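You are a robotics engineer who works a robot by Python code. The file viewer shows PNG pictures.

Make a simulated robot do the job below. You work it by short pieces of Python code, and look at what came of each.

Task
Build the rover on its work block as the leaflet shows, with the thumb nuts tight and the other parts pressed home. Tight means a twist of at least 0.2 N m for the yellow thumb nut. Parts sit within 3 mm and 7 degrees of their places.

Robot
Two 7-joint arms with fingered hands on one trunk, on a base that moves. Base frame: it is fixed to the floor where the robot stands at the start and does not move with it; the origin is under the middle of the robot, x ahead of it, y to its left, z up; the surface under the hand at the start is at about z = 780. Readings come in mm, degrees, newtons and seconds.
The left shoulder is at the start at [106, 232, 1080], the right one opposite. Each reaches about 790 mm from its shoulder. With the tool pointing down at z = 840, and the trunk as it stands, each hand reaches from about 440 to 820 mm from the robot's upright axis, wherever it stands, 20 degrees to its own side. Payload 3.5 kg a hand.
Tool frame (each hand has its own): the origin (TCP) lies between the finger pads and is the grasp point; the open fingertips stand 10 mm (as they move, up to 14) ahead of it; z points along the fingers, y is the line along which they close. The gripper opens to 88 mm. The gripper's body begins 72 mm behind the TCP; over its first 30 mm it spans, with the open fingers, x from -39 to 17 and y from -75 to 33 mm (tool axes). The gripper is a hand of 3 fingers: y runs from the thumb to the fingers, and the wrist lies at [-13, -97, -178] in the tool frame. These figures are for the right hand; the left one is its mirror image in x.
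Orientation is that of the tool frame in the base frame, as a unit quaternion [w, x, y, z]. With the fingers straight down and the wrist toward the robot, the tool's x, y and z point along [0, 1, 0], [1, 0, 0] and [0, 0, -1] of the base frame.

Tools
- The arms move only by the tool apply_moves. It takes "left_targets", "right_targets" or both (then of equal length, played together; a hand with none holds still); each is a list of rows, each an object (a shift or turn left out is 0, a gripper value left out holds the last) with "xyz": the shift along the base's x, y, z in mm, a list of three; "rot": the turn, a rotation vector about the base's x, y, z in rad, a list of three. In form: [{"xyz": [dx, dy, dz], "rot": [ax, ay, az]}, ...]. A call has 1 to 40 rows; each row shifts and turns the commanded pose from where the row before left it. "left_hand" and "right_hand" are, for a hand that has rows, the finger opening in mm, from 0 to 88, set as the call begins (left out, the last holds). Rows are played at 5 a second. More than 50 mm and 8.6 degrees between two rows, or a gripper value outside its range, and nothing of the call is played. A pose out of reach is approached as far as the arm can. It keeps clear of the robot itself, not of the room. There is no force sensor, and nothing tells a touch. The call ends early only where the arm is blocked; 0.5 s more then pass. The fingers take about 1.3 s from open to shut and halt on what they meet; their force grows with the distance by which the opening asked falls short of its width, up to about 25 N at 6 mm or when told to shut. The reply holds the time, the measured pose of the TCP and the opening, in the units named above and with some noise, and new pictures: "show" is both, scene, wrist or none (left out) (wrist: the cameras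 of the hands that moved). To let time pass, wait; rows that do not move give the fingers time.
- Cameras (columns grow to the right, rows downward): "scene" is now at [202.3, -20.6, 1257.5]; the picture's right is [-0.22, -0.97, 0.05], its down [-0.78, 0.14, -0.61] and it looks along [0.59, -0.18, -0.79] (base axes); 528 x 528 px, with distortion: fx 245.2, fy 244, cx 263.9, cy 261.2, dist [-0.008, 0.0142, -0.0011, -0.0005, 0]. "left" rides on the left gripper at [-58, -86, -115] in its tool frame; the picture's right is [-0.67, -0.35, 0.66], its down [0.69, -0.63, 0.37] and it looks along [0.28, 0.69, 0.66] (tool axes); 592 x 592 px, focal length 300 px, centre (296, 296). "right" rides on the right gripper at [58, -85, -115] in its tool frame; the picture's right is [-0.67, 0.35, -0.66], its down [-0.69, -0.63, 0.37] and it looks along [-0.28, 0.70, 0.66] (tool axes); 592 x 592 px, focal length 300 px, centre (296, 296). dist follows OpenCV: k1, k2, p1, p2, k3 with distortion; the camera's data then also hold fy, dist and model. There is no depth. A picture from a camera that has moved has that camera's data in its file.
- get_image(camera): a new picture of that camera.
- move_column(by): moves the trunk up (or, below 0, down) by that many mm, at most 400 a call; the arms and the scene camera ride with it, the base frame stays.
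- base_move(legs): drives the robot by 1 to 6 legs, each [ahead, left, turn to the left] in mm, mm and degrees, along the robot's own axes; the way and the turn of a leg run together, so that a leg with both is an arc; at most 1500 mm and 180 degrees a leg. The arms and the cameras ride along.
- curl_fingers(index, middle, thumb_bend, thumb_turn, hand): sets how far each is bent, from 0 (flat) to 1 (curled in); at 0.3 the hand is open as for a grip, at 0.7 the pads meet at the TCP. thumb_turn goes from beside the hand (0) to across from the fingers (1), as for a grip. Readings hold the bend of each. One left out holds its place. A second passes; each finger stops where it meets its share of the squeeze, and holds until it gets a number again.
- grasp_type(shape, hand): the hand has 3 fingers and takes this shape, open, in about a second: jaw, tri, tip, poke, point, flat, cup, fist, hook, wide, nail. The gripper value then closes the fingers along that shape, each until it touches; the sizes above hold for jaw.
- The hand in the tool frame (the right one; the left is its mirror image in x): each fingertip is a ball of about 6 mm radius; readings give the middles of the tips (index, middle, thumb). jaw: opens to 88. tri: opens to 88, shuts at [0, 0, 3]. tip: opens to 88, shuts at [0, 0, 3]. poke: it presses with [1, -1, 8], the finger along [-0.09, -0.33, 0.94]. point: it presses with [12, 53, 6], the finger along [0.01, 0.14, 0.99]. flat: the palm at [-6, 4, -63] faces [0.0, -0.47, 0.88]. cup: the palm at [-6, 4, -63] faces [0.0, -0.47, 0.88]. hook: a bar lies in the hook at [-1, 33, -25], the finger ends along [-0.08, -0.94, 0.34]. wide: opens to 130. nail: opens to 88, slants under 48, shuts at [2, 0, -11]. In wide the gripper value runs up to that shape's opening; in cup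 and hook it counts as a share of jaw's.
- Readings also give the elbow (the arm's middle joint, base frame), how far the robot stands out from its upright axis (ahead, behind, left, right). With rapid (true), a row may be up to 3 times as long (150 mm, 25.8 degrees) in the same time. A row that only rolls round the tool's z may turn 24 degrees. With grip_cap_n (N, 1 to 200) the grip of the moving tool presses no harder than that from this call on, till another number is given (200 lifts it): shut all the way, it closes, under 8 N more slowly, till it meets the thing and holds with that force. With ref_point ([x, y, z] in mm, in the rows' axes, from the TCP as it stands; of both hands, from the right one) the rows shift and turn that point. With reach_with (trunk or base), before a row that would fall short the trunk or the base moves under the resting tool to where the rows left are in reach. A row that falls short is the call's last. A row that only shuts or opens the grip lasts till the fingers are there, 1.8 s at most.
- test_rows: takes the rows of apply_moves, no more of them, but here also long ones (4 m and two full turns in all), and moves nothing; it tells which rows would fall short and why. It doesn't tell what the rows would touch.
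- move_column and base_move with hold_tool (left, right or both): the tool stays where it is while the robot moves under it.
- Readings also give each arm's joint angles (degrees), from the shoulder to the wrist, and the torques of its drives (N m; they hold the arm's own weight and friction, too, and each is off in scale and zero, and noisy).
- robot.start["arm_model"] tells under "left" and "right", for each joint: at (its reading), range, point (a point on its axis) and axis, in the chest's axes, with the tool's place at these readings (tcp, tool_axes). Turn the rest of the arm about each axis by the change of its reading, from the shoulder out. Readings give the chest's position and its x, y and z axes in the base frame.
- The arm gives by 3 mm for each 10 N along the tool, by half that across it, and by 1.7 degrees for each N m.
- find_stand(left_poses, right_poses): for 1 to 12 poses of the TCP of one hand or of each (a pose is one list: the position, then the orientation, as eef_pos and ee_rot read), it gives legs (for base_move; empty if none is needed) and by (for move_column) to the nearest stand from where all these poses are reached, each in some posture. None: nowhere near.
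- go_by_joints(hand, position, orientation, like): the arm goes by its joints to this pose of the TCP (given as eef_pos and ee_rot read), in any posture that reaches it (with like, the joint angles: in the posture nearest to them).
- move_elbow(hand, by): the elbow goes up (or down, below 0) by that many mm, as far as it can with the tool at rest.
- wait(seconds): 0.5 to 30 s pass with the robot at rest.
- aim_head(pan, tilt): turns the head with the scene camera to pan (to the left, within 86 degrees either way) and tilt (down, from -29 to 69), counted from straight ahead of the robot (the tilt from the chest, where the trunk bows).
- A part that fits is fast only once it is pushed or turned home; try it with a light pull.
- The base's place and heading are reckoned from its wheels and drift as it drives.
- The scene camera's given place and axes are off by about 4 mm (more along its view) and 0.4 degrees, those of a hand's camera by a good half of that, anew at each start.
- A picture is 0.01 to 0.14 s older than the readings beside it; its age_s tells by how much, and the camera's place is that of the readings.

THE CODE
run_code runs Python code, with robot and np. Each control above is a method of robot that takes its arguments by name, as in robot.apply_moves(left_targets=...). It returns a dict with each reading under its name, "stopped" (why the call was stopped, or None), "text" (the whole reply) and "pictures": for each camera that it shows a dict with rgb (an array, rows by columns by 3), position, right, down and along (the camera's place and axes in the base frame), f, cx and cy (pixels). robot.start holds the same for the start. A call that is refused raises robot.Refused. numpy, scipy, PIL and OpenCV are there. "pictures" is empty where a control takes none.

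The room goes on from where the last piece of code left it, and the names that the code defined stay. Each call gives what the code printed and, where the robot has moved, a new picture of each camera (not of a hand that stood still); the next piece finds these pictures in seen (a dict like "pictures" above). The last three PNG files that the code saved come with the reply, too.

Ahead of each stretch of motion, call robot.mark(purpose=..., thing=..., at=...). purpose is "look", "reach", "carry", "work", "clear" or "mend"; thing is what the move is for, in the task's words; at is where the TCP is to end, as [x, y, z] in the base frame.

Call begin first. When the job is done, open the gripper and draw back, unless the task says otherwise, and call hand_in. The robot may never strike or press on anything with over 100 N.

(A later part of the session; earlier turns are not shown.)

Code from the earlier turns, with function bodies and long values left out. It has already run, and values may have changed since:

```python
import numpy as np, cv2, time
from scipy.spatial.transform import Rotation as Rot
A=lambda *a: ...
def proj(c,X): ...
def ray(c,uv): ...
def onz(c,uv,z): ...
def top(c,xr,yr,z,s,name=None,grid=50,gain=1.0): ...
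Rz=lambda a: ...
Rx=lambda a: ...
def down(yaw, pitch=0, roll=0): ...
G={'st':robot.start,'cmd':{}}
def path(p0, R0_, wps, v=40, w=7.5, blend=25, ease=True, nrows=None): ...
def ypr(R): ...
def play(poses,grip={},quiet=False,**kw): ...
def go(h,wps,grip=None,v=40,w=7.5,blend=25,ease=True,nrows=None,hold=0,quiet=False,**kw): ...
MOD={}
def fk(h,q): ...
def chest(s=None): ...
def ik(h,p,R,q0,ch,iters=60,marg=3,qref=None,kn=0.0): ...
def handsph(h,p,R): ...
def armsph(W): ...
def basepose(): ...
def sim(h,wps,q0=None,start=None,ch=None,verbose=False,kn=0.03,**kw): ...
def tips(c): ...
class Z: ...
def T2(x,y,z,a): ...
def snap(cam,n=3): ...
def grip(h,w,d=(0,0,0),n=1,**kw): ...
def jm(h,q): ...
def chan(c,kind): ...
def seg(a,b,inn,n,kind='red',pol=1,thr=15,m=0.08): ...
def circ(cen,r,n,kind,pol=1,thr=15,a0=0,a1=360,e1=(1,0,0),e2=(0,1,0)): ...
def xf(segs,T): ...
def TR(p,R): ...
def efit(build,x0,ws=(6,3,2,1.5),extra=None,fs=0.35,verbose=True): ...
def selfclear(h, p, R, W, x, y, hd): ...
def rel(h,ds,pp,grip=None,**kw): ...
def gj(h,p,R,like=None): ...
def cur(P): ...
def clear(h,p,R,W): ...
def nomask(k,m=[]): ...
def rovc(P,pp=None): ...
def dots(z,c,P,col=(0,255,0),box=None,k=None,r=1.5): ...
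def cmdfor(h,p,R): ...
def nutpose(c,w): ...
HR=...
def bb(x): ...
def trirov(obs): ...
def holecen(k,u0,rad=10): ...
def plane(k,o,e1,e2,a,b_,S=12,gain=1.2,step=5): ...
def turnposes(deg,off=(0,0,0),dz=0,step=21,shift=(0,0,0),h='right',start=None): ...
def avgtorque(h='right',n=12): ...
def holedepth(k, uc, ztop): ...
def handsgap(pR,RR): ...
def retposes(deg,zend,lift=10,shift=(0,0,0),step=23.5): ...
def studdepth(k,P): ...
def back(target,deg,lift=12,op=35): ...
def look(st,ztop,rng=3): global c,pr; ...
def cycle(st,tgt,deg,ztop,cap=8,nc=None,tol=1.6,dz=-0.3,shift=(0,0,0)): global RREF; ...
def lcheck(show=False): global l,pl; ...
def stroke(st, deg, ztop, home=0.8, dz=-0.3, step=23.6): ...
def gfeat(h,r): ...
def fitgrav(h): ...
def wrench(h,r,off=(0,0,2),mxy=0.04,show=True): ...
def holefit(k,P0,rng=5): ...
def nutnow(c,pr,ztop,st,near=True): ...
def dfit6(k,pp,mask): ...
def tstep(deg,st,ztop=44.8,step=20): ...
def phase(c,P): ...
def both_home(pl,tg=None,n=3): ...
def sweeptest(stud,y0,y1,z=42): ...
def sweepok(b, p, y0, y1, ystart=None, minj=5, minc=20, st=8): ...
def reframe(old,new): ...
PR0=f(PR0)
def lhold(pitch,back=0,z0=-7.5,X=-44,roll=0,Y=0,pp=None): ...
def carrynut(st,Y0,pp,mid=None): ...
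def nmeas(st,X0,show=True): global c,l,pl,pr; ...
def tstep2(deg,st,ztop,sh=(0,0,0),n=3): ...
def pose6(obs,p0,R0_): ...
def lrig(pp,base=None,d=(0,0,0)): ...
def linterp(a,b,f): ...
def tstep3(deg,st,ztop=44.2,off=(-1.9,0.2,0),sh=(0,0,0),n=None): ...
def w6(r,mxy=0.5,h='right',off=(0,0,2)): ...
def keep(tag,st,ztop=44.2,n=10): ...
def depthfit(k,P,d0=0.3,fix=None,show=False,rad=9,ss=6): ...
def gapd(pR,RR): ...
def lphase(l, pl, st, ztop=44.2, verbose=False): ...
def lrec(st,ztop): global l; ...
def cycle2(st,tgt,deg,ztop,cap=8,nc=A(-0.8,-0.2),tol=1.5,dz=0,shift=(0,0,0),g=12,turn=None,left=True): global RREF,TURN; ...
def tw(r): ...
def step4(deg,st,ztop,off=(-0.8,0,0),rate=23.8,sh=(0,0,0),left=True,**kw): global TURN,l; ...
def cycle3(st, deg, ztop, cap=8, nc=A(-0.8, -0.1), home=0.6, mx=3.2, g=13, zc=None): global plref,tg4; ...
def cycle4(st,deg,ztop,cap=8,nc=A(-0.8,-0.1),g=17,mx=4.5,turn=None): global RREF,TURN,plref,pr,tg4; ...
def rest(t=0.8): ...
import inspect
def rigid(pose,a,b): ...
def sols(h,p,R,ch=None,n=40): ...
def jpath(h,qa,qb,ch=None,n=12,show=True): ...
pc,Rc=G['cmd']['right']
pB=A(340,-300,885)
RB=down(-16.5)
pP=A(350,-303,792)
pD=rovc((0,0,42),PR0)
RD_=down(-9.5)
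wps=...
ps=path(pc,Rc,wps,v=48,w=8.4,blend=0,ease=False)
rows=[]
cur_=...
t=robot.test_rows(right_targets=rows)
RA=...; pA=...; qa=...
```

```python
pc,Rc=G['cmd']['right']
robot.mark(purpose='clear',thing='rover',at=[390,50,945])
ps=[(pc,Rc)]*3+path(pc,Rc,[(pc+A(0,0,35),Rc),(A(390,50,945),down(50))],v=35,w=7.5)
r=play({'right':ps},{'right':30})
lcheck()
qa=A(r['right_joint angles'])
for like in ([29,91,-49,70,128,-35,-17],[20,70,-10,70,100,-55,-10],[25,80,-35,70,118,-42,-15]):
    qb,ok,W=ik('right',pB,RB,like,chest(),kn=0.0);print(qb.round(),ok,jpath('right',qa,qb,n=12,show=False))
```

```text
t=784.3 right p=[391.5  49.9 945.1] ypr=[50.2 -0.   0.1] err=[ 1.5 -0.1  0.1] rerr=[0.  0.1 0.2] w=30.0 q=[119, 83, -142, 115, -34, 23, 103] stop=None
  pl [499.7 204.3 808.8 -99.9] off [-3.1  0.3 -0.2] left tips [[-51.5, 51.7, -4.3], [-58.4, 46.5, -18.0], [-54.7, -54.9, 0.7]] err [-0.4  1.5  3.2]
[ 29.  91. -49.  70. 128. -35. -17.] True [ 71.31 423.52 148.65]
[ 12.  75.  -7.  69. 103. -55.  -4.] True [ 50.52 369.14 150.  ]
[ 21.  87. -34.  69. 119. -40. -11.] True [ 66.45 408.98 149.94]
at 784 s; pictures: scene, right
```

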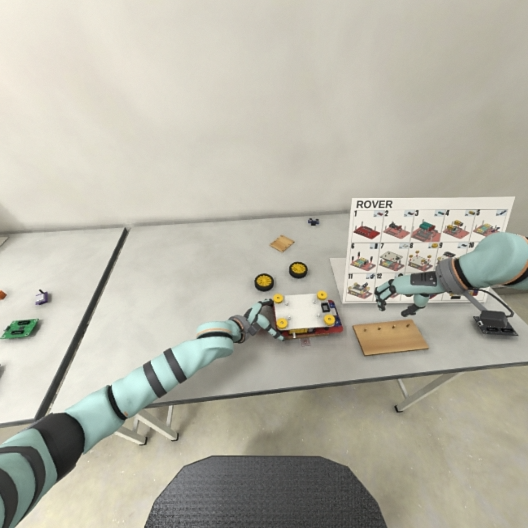

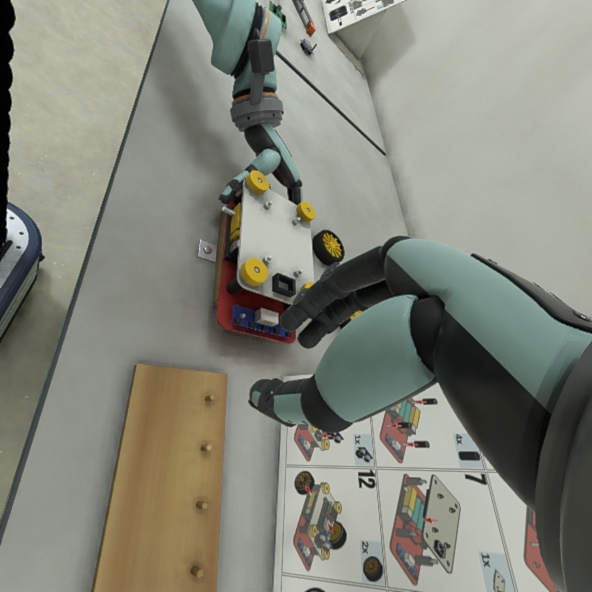

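```python
CLF2=snap('right',5)
pB=A(345,-301,878)
robot.mark(purpose='reach',thing='main board',at=[350,-303,792])
qb,ok,W=ik('right',pB,RB,[29,91,-49,70,128,-35,-17],chest(),kn=0.0);print(jpath('right',qa,qb,n=12,show=False))
r=gj('right',pB,RB,like=qb)
CB0=snap('right',5)
top(CB0,(300,400),(-365,-245),790,9,'a.png',grid=10,gain=1.5)
z=Z(CLF2,(280,415,400,590),7,1.1);z.save('b.png')
```

```text
[ 65.01 417.92 143.  ]
t=787.4 right p=[ 343.5 -300.5  876.8] ypr=[-16.4  -0.1   0.1] err=[-1.5  0.5 -1.2] rerr=[0.1 0.1 0.1] w=30.1 q=[28, 89, -47, 69, 126, -36, -16] stop=None
at 787 s; pictures: scene, right, a.png, b.png
```

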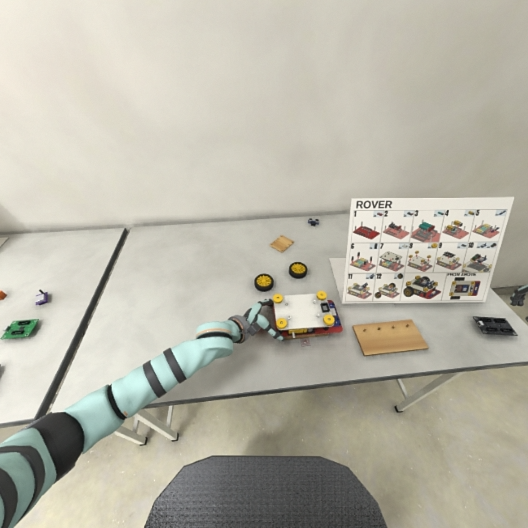

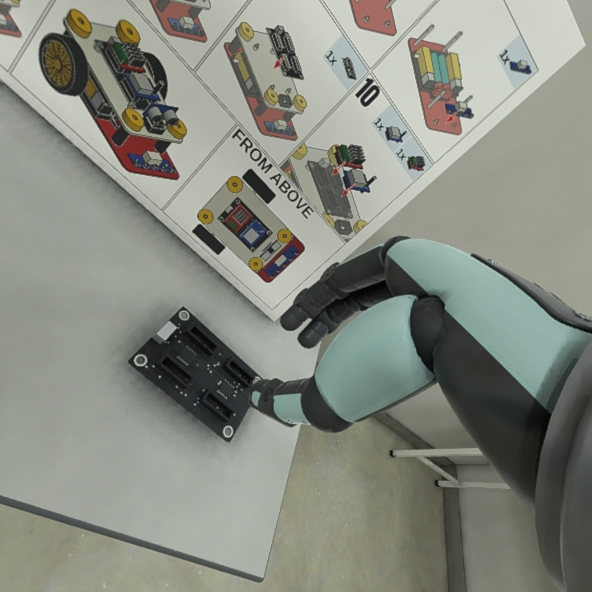

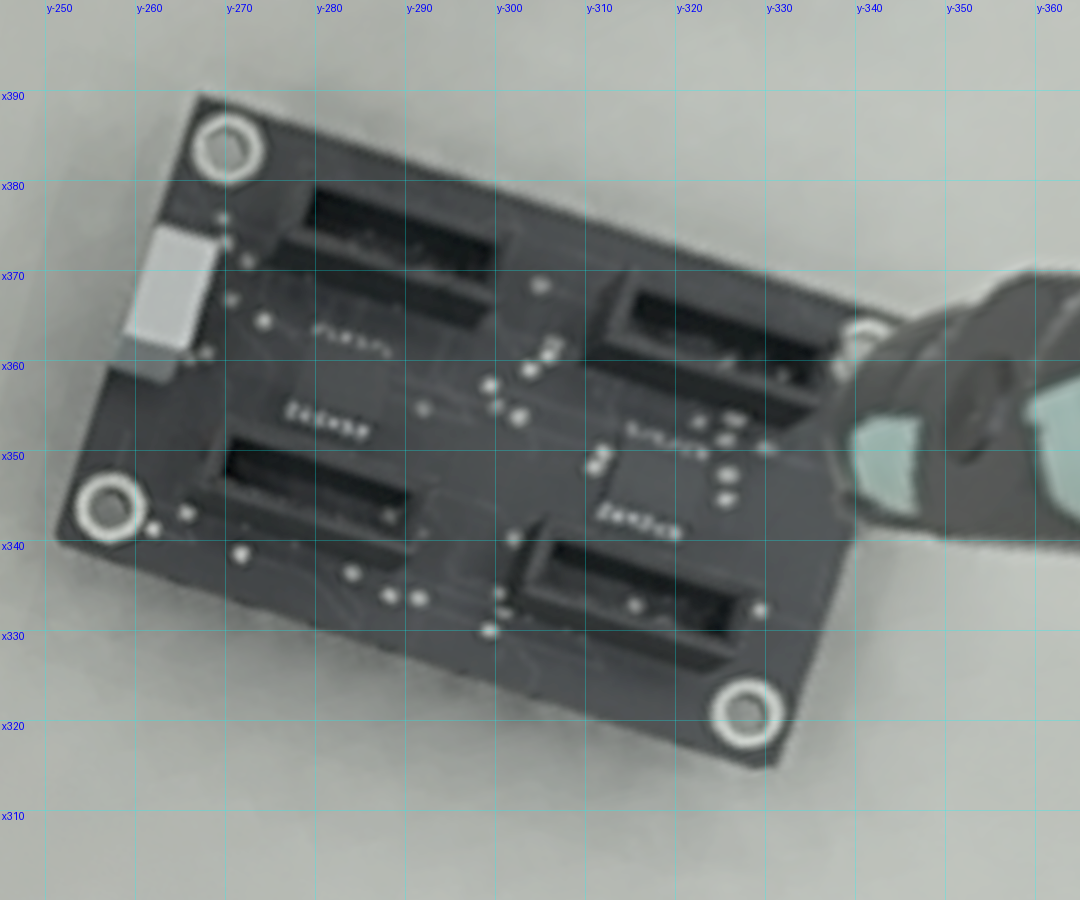

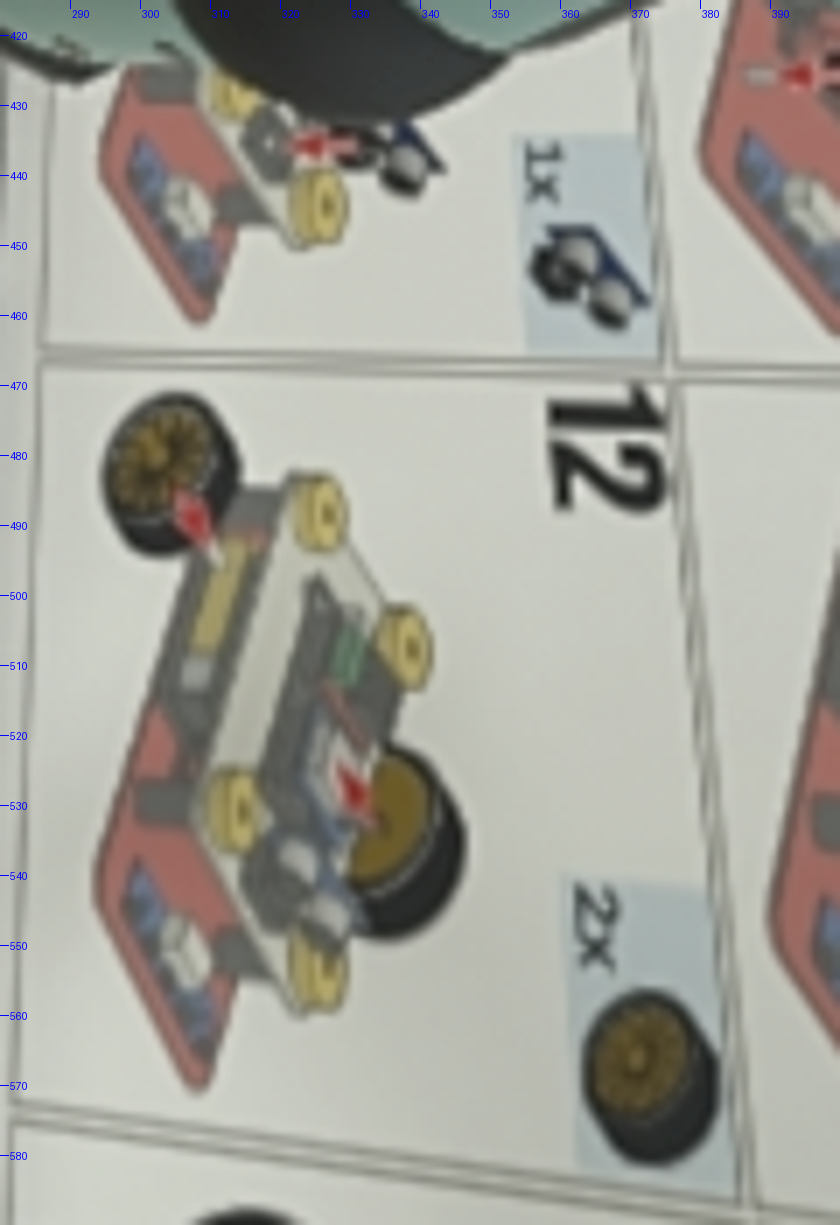

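```python
o=cur(A(343,-420,783));e1=cur(A(343,-420,783))-cur(A(500,-23,783));e1/=np.linalg.norm(e1);e2=cur(A(502,-480,1035))-o;e2-=e1*(e1@e2);e2/=np.linalg.norm(e2)
plane(CB0,o,e1,e2,(-260,0),(0,100),S=6,gain=1.25,step=100).save('a.png')
plane(CB0,o,e1,e2,(-180,0),(85,190),S=8,gain=1.25,step=100).save('b.png')
```

```text
at 787 s; pictures: a.png, b.png
```

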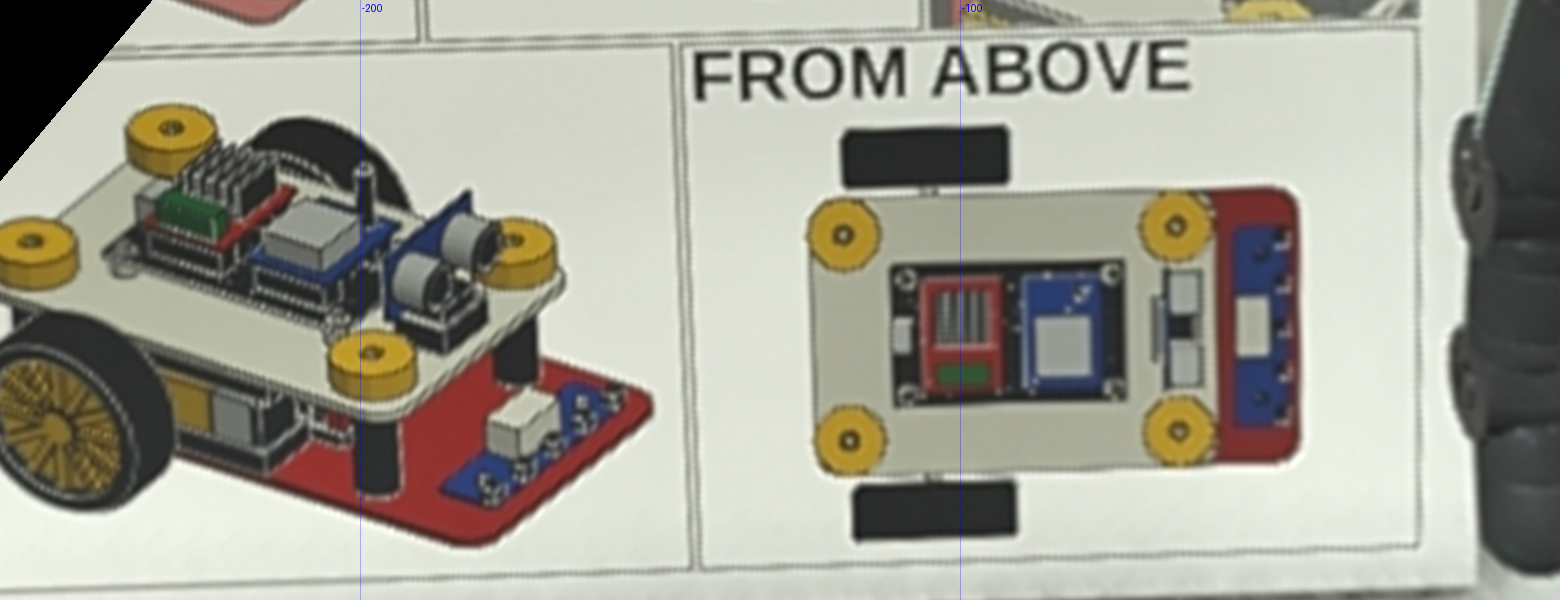

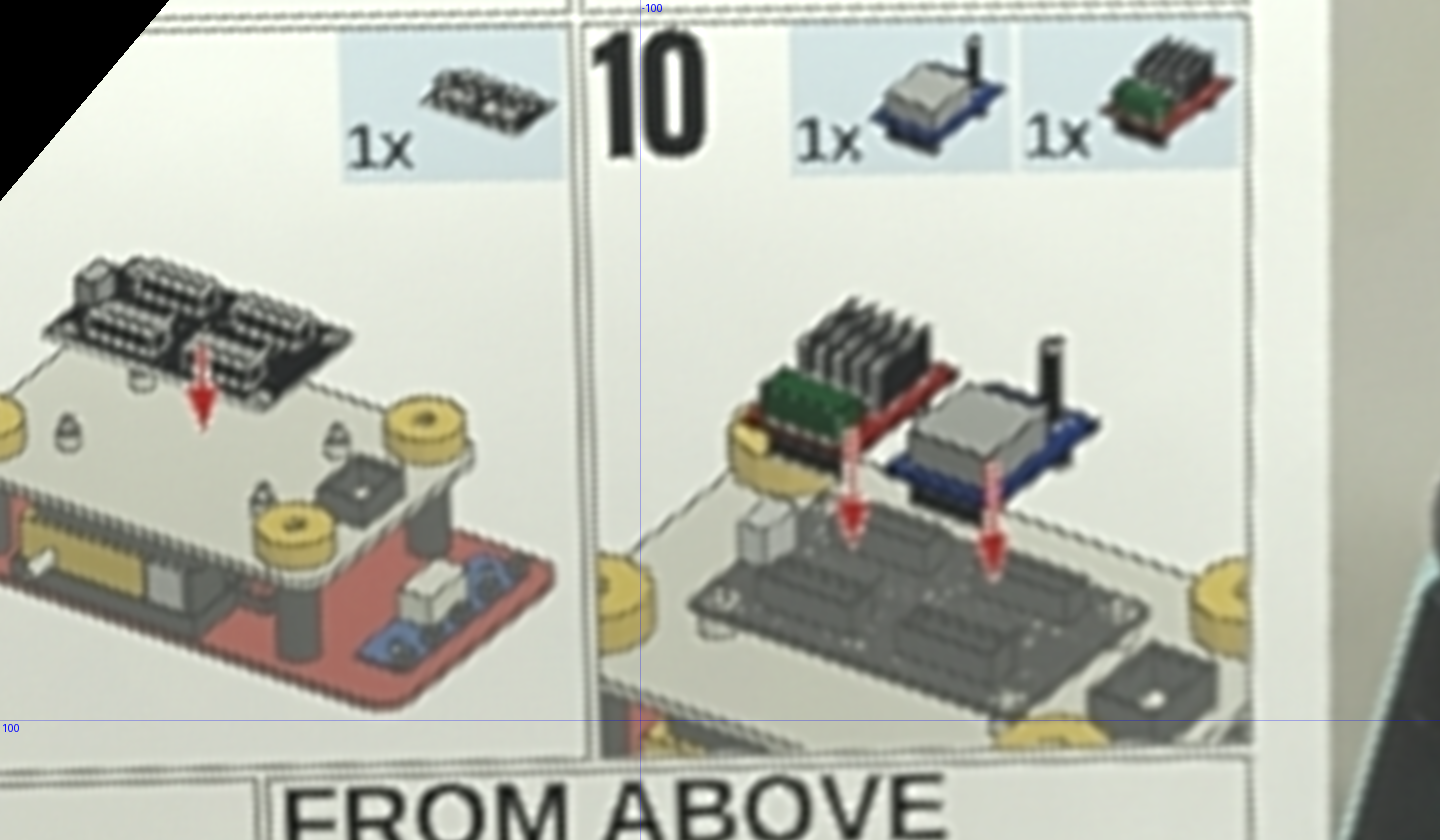

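```python
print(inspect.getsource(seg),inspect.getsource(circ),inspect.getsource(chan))
MB=dict(L=42,W=26,hx=37,hy=21,ro=3.9,t=1.6)
def mbsegs(cam,m=MB,outline=True,rings=True,far=True):
    o=[];L,W_,t=m['L'],m['W'],m['t']
    if outline:
        for a,b_,inn,vis,n in (((L,-W_),(L,W_),(-1,0,0),cam[0]>L,14),((-L,-W_),(-L,-8),(1,0,0),cam[0]<-L,5),((-L,10),(-L,W_),(1,0,0),cam[0]<-L,5),((-L,W_),(L,W_),(0,-1,0),cam[1]>W_,20),((-L,-W_),(L,-W_),(0,1,0),cam[1]<-W_,20)):
            z=-t if vis else 0;o.append(seg((*a,z),(*b_,z),inn,n,'gray',-1,18,m=0.06))
    if rings:
        for sx in(-1,1):
            for sy in (-1,1): o.append(circ(A(sx*m['hx'],sy*m['hy'],0),m['ro'],12,'gray',1,25,0,360))
    return o
def R3(w): return Rz(w[3])@Rot.from_euler('YX',w[4:6],degrees=True).as_matrix()
def fit6(obs,segf,w0,ws=(3,2,1.5),ex=None,verbose=True):
    w0=A(w0);cams=[R3(w0).T@(k['position']-w0[:3]) for k in obs];S=[segf(cm) for cm in cams]
    return efit(lambda w:[(k,xf(s_,TR(w[:3],R3(w)))) for k,s_ in zip(obs,S)],w0,ws=ws,extra=ex,verbose=verbose)
def show6(k,segf,w,box,kk=6,gain=1.4):
    z=Z(k,box,kk,gain);cm=R3(w).T@(k['position']-w[:3])
    for s_ in xf(segf(cm),TR(w[:3],R3(w))):
        if s_[5]<1e8: dots(z,k,s_[0],(255,0,0),box=box[:2],k=kk)
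    return z
k=nomask(CB0,[[(245,370),(330,350),(330,440),(245,415)]])
wb=fit6([k],mbsegs,(352,-299,790.3,-107.8,0,0))
wb=fit6([k],mbsegs,wb,ex=lambda w:w[4:6]*3)
def f2(w):
    m=dict(MB,hx=w[4],hy=w[5],ro=w[6],W=w[7]);cm=R3(wb).T@(k['position']-wb[:3]);return [(k,xf(mbsegs(cm,m),T2(*w[:4])))]
efit(f2,np.r_[wb[:4],37,21,3.9,26],ws=(2,1.5))
show6(k,mbsegs,wb,(115,295,275,450),7,1.8).save('a.png')
Rb=R3(wb);plane(CB0,wb[:3]+A(0,0,6),Rb[:,0],Rb[:,1],(-48,48),(-32,32),S=13,gain=2.5).save('b.png')
```

```text
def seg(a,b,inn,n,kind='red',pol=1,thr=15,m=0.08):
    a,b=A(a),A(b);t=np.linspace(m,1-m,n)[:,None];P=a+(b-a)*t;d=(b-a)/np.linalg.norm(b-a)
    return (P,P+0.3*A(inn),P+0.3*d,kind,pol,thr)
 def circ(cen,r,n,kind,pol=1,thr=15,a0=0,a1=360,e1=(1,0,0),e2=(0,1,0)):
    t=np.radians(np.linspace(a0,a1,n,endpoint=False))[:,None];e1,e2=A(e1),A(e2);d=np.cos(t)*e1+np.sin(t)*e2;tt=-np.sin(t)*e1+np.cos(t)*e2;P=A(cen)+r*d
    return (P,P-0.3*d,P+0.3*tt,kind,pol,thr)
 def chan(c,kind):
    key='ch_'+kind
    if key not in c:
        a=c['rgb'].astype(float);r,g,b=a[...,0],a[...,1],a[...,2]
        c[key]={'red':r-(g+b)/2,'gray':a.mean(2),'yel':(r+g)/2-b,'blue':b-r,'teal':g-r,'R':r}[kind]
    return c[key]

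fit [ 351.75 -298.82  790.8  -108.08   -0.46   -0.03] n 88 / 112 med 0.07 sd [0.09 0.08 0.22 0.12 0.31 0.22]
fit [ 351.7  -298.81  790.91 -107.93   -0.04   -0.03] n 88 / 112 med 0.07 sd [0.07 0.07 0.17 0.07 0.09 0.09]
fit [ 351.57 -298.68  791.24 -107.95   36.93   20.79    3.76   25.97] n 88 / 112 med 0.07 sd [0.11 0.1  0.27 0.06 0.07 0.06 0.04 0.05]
at 787 s; pictures: a.png, b.png
```

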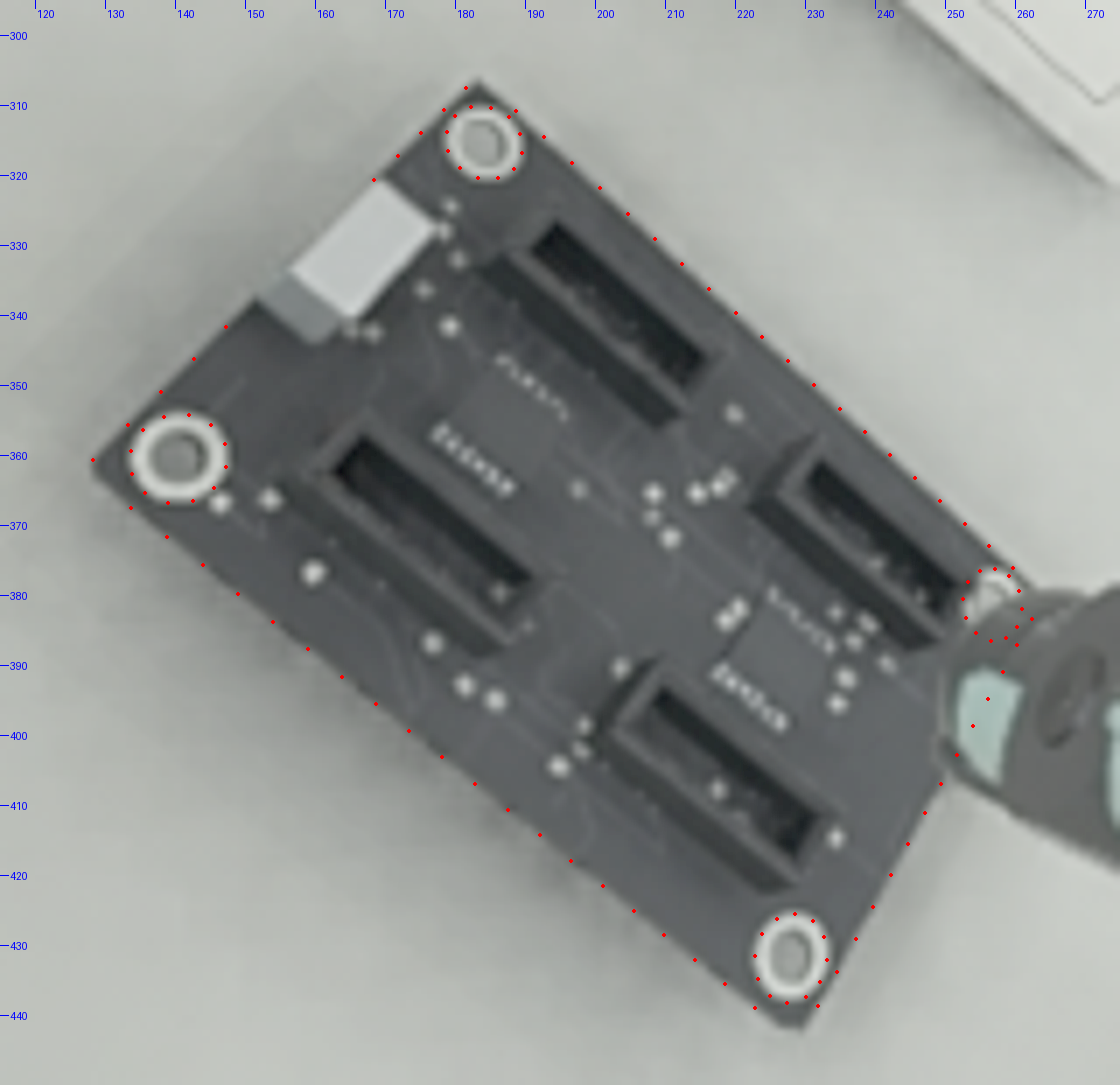

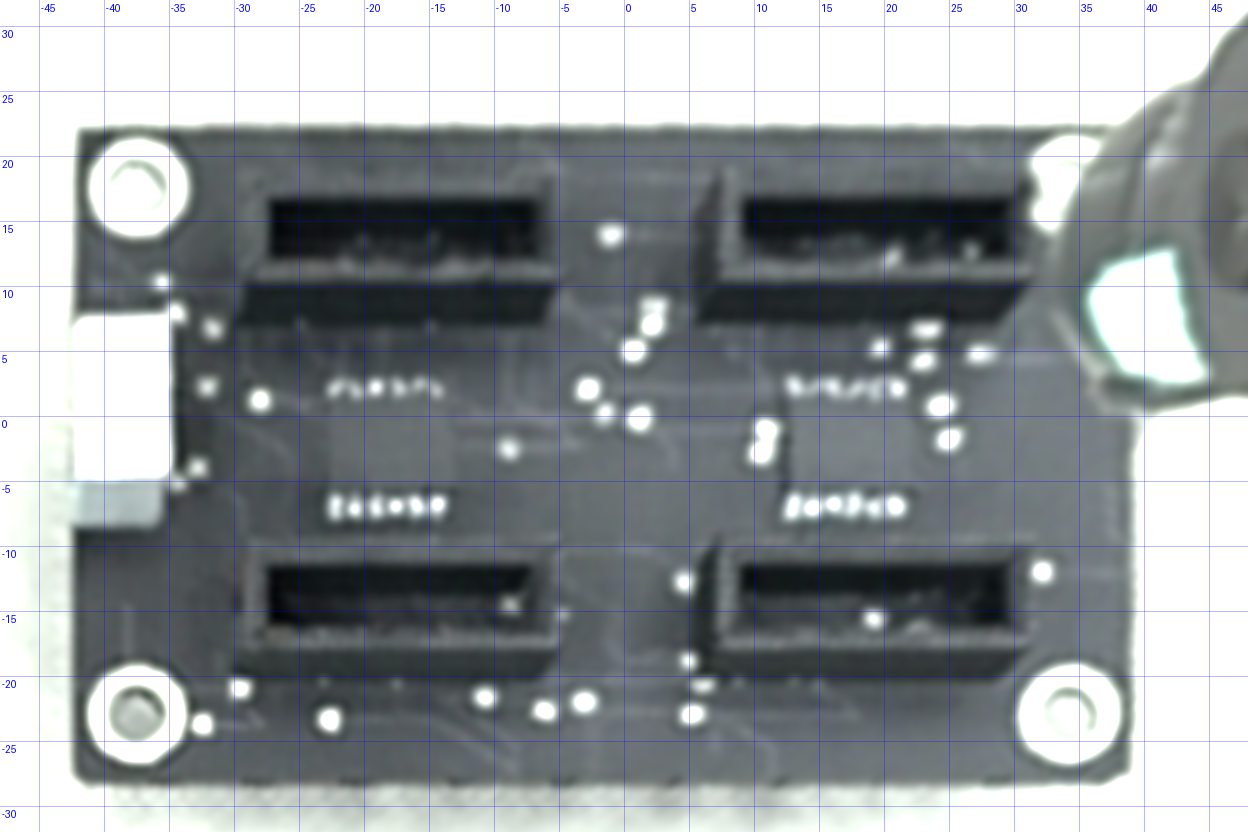

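```python
MB['ro']=3.8;MB['hy']=20.9
Rb=Rz(wb[3]);pP=wb[:3]+Rb@A(-1,0,3.0);RP=down(wb[3]+90)
robot.mark(purpose='reach',thing='main board',at=list(map(float,pP.round(0))))
p,R=cmdfor('right',pP+A(0,0,16),RP)
r=go('right',[(p,R)],grip=66,v=18,hold=1,grip_cap_n=10)
c=snap('right',4);k=nomask(c,HR);
wb2=fit6([nomask(c,[[(215,385),(300,370),(300,470),(215,470)],[(285,250),(400,230),(400,350),(285,350)]])],mbsegs,wb,ex=lambda w:w[4:6]*3)
print(((tips(c)-wb2[:3])@R3(wb2)).round(1))
show6(c,mbsegs,wb2,(150,230,400,480),4,1.6).save('a.png')
```

```text
t=789.6 right p=[ 352.1 -298.6  809.5] ypr=[-17.7   0.3   0.2] err=[-1.4 -0.2 -1.5] rerr=[ 0.2 -0.2  0.3] w=65.1 q=[27, 79, -47, 60, 122, -32, -20] stop=None
fit [ 352.44 -298.47  791.1  -108.03   -0.04   -0.01] n 56 / 112 med 0.09 sd [0.15 0.09 0.23 0.09 0.09 0.09]
[[ -5.   38.1  15.6]
 [ 10.4  37.8  16.1]
 [  0.2 -40.   15.8]]
at 790 s; pictures: scene, right, a.png
```

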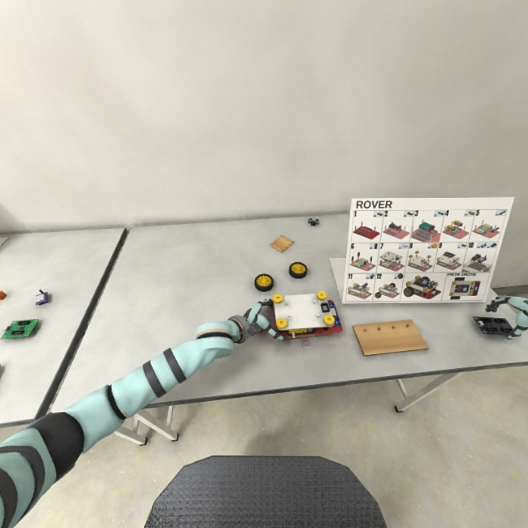

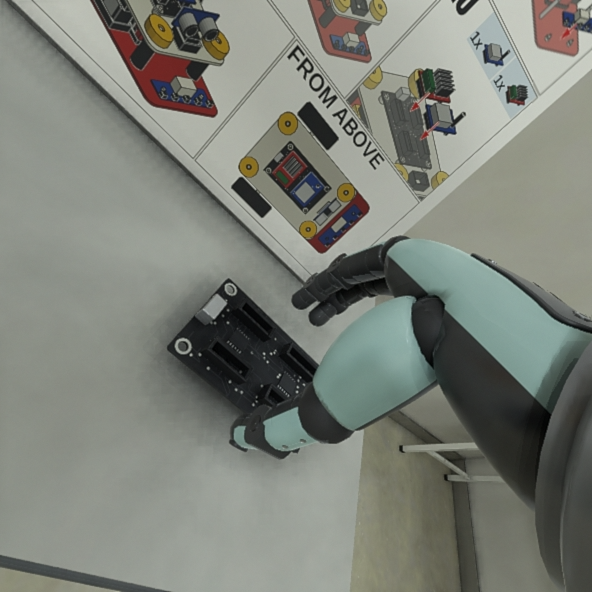

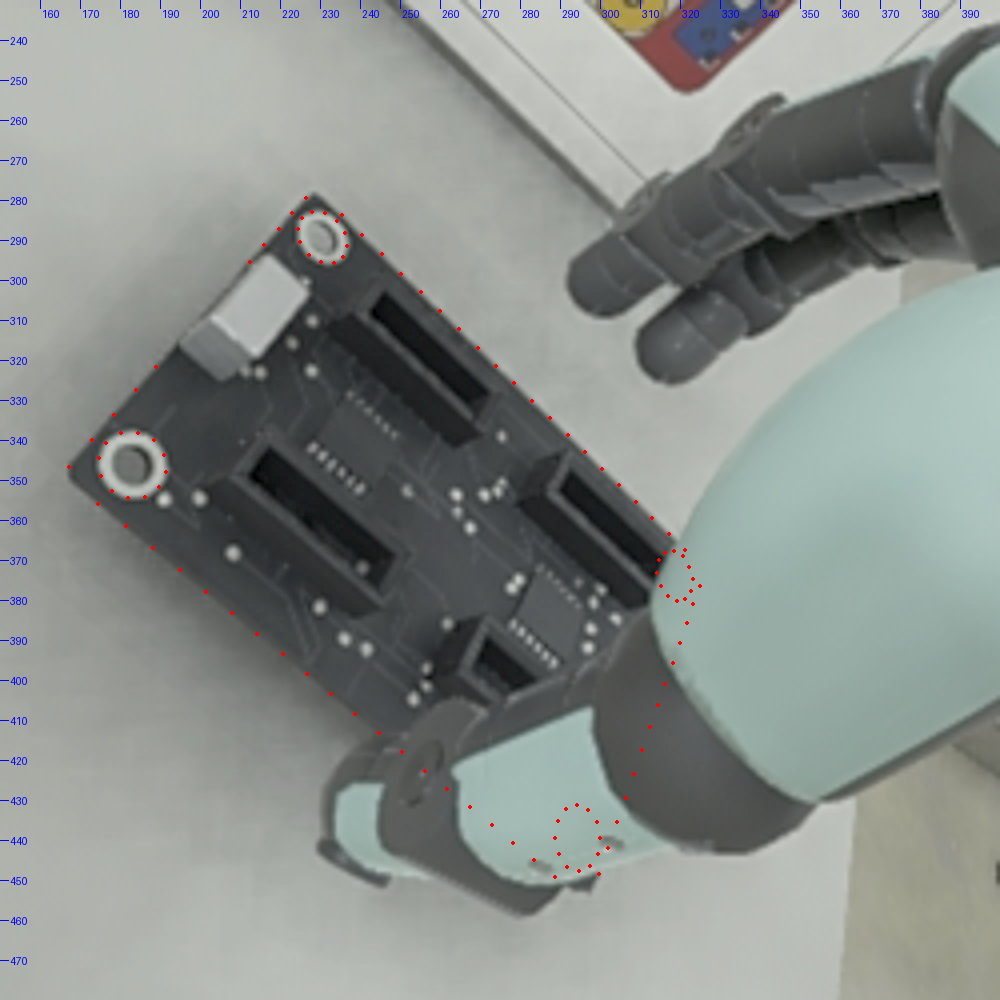

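```python
r=rel('right',[(-0.3,0.4,-6),(-0.6,0.8,-13),(-0.7,0.9,-16.3)],wb2)
r=grip('right',44,n=7,grip_cap_n=10)
c=snap('right',4)
MHB=[[(205,395),(235,385),(300,350),(330,320),(420,290),(420,480),(205,480)],[(280,295),(330,260),(400,230),(400,350),(280,345)]]
wb3=fit6([nomask(c,MHB)],mbsegs,wb2)
print(((tips(c)-wb3[:3])@R3(wb3)).round(1))
show6(c,mbsegs,wb3,(150,230,400,480),4,1.6).save('a.png')
```

```text
t=790.5 right p=[ 351.4 -295.3  793.4] ypr=[-17.7   0.2   0.1] err=[-3.1  2.7 -1.4] rerr=[ 0.2 -0.1  0.3] w=65.1 q=[27, 76, -46, 58, 121, -31, -22] stop=None
t=792.9 right p=[ 351.7 -295.2  793.9] ypr=[-17.7   0.2   0.1] err=[-2.8  2.8 -0.9] rerr=[ 0.2 -0.1  0.3] w=27.1 q=[27, 76, -46, 58, 121, -31, -22] stop=None
tips [[4.8, 19.1, 4.0], [-9.5, 20.1, 2.7], [-0.5, -22.8, 2.9]]
fit [ 331.42 -286.1   823.6  -108.45   -3.35  -14.94] n 16 / 112 med 0.1 sd [1.03 0.7  3.01 0.5  2.04 2.44]
[[ -4.8  48.4 -21.7]
 [  9.6  49.4 -20.9]
 [  1.1   7.8 -31.9]]
at 793 s; pictures: scene, right, a.png
```

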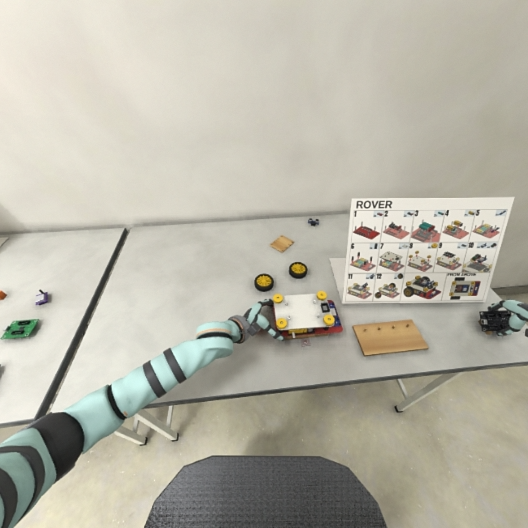

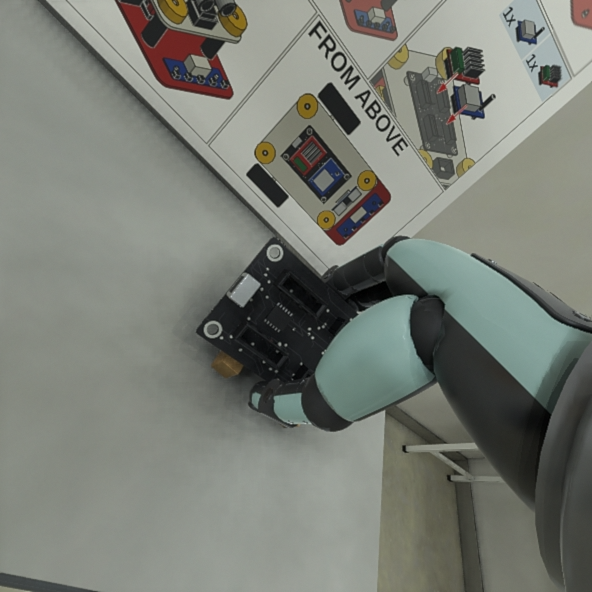

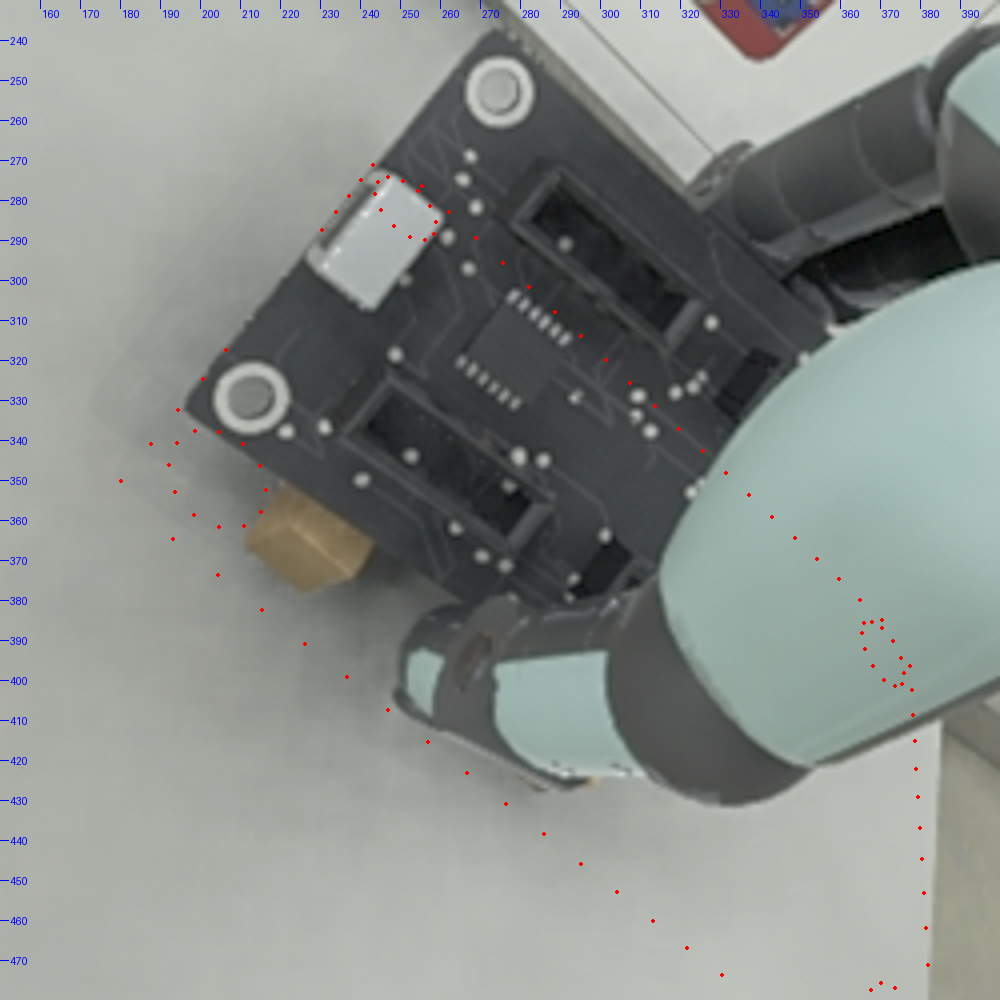

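```python
P_=[(-37,21,0),(-37,-21,0),(-42,26,0),(-42,-26,0),(-6.7,-16.8,6),(-27.4,-16.8,6),(-27.4,16.8,6),(-6.7,11.3,6)]
U_=[(274.8,252.7),(212.8,329.3),(274,237.3),(196,332),(277.5,365),(241,336.5),(291.5,277.5),(316.5,315)]
p_,R_=pose6([(c,P_,U_)],wb2[:3]+A(0,0,10),R3(wb2)@Rx(25))
e=Rot.from_matrix(R_).as_euler('ZYX',degrees=True);wb3=np.r_[p_,e]
MHC=[[(205,345),(235,350),(255,380),(315,370),(330,335),(360,310),(420,290),(420,480),(205,480)],[(318,285),(330,260),(400,230),(400,350),(350,340)]]
wb3=fit6([nomask(c,MHC)],mbsegs,wb3)
print('tips in board',((tips(c)-wb3[:3])@R3(wb3)).round(1))
print('tips in old',((tips(c)-wb2[:3])@R3(wb2)).round(1))
for P in ((0,26,0),(0,-26,0),(-42,-26,0),(42,-26,0),(0,0,0)): print(P,((wb3[:3]+R3(wb3)@A(P)-wb2[:3])@R3(wb2)).round(1))
show6(c,mbsegs,wb3,(150,230,400,480),4,1.6).save('a.png')
for P in ((211.5,365),(226.5,377.5),(238.5,374.5),(243,366),(222,353),(228,365)): print(P,[((onz(c,P,z_)-wb2[:3])@R3(wb2)).round(1) for z_ in (781,789.4)])
s=snap('scene',5);Z(s,(460,290,528,350),12,1.5).save('b.png')
```

```text
pos [ 356.4 -296.9  806.8] yaw,pitch,roll [-102.6   -0.8   34.9] rms 0.89
fit [ 358.49 -296.71  805.25  -98.16    2.1    40.04] n 43 / 112 med 0.11 sd [0.74 0.1  0.76 1.26 1.24 0.94]
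tips in board [[ -1.5  -0.1 -19.9]
 [ 12.7  -0.  -17.6]
 [ -3.3 -31.9   7.9]]
tips in old [[ -7.8  17.4  -1.1]
 [  6.5  18.5   0.1]
 [ -2.2 -24.5  -0.2]]
(0, 26, 0) [-6.3 24.9 30.9]
(0, -26, 0) [ -0.8 -14.5  -2.6]
(-42, -26, 0) [-42.1 -21.7  -1. ]
(42, -26, 0) [40.6 -7.3 -4.1]
(0, 0, 0) [-3.5  5.2 14.2]
(211.5, 365) [array([-26.1, -23.3, -10.1]), array([-28.4, -27.4,  -1.7])]
(226.5, 377.5) [array([-17.1, -23.2, -10.1]), array([-19.9, -27.4,  -1.7])]
(238.5, 374.5) [array([-12.8, -18.3, -10.1]), array([-16. , -22.8,  -1.7])]
(243, 366) [array([-13.1, -13.5, -10.1]), array([-16.3, -18.3,  -1.7])]
(222, 353) [array([-25.3, -15.6, -10.1]), array([-27.6, -20.2,  -1.7])]
(228, 365) [array([-19.7, -18.1, -10.1]), array([-22.4, -22.6,  -1.7])]
at 793 s; pictures: a.png, b.png
```

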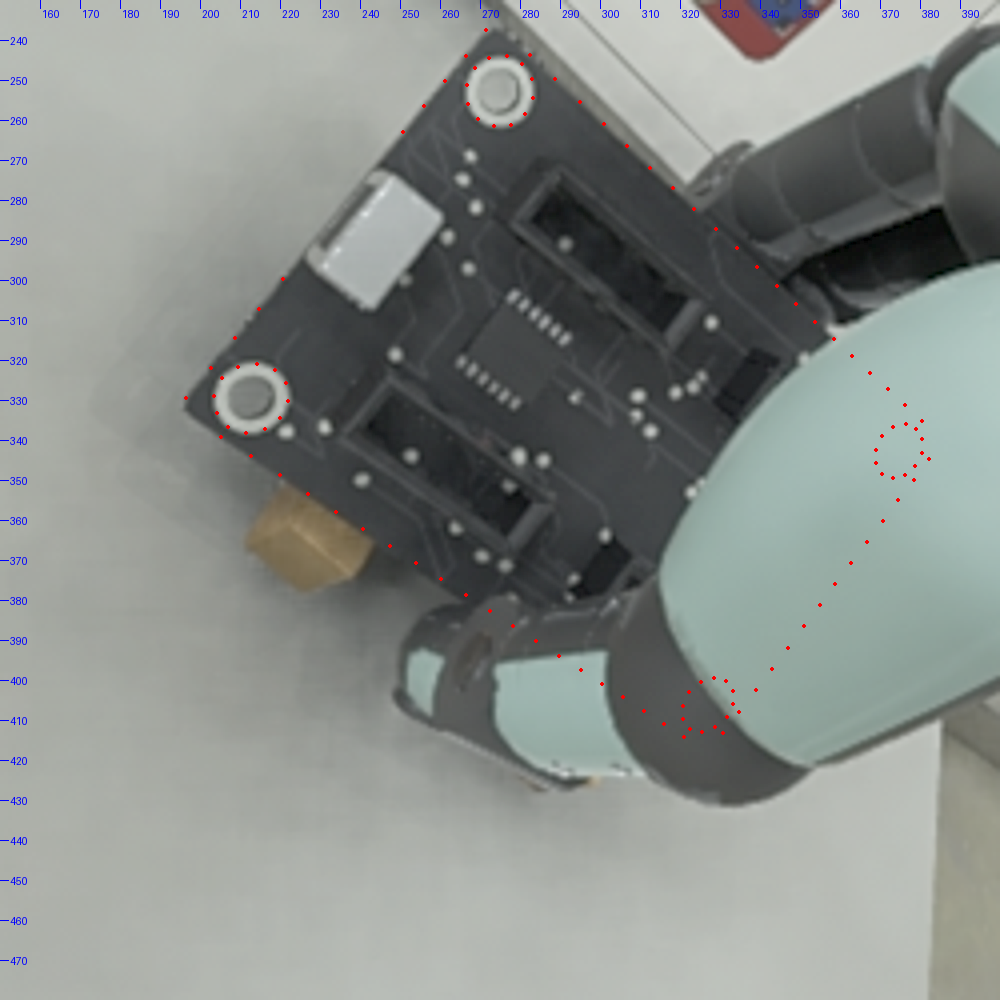

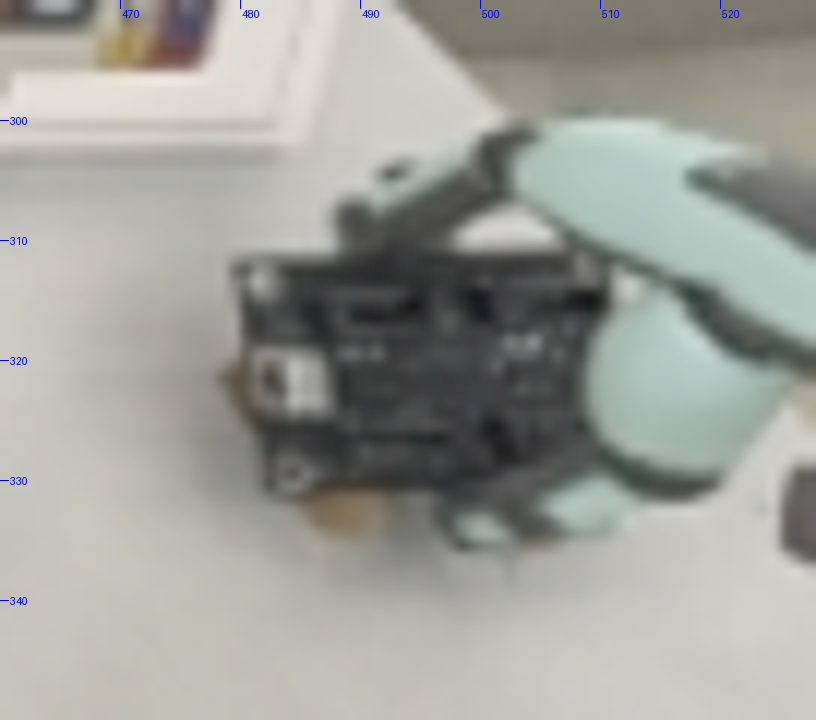

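```python
robot.mark(purpose='mend',thing='main board',at=list(map(float,(pP+R3(wb2)@A(0,10,0)).round(0))))
r=rel('right',[(0,1,0),(0,4,0),(0,7,0),(0,9,0),(0,10,0),(0,10,0)],wb2,grip=68)
print(r['right_fingertips'])
c=snap('right',4);Z(c,(150,230,400,480),4,1.6).save('a.png')
```

```text
t=794.3 right p=[ 363.5 -299.7  793.3] ypr=[-17.7   0.2   0.1] err=[-0.5  1.4 -1.4] rerr=[ 0.2 -0.1  0.3] w=70.6 q=[30, 74, -46, 54, 121, -33, -22] stop=None
[[4.9, 39.9, 3.8], [-9.0, 39.8, 3.4], [0.1, -41.5, 2.9]]
at 794 s; pictures: scene, right, a.png
```

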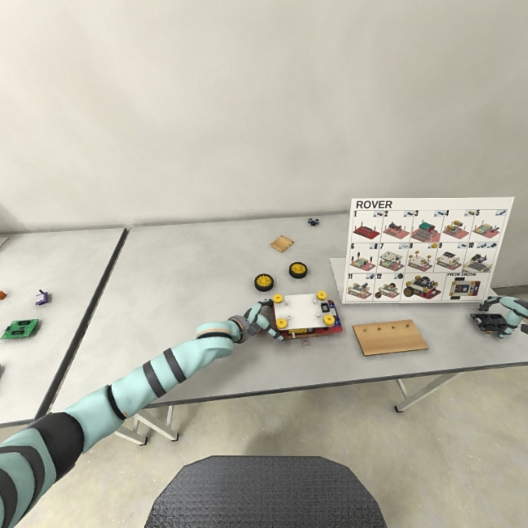

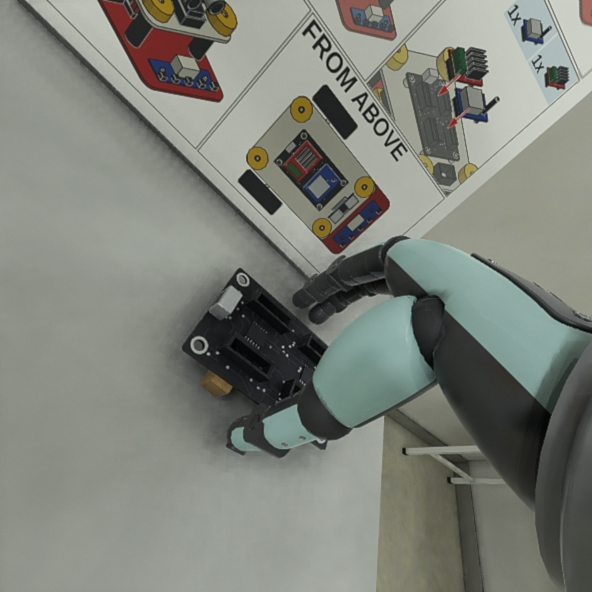

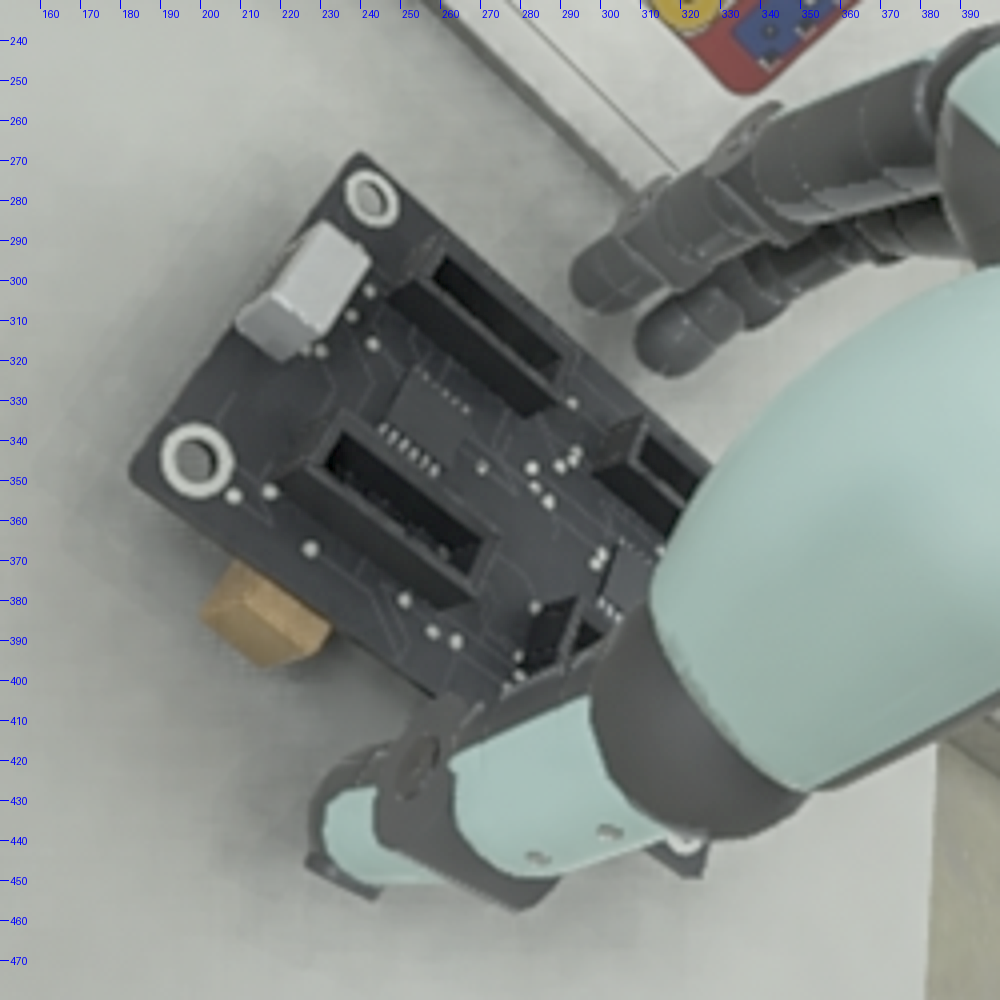

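```python
MH68=[[(222,440),(235,415),(262,402),(298,390),(312,372),(330,338),(360,310),(420,290),(420,425),(312,440),(280,462),(230,460)],[(288,297),(330,255),(400,230),(400,335),(310,330)]]
p_,R_=pose6([(c,[(-37,21,0),(-37,-21,0),(-42,26,0),(-42,-26,0),(42,-26,-1)],[(243,279.3),(199.3,345),(239.8,267.8),(182,347.5),(326,449)])],wb2[:3]+A(8,0,0),R3(wb2))
wb3=np.r_[p_,Rot.from_matrix(R_).as_euler('ZYX',degrees=True)]
wb3=fit6([nomask(c,MH68)],mbsegs,wb3)
wb4=fit6([nomask(c,MH68)],mbsegs,wb3,ex=lambda w:w[4:6]*3)
print('tips in board',((tips(c)-wb4[:3])@R3(wb4)).round(1))
z=show6(c,mbsegs,wb4,(170,250,350,470),6,1.6)
for t in tips(c):
    d=ray(c,proj(c,t));a=np.cross(d,A(0,0,1));a/=np.linalg.norm(a);b=np.cross(d,a);th=np.linspace(0,6.28,24)[:,None]
    dots(z,c,t+6*(a*np.cos(th)+b*np.sin(th)),(0,255,0),box=(170,250),k=6)
z.save('a.png')
```

```text
pos [ 364.3 -300.7  790.6] yaw,pitch,roll [-103.9   -2.4    0.7] rms 0.25
fit [ 363.38 -300.15  790.85 -103.83   -0.23    0.08] n 61 / 112 med 0.11 sd [0.1  0.08 0.15 0.09 0.16 0.15]
fit [ 363.33 -300.1   790.93 -103.75   -0.05    0.01] n 61 / 112 med 0.12 sd [0.09 0.07 0.13 0.07 0.08 0.08]
tips in board [[ -2.6  40.2  -1.3]
 [ 11.3  39.2  -0.9]
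 [ -3.4 -41.3  -0.6]]
at 794 s; pictures: a.png
```

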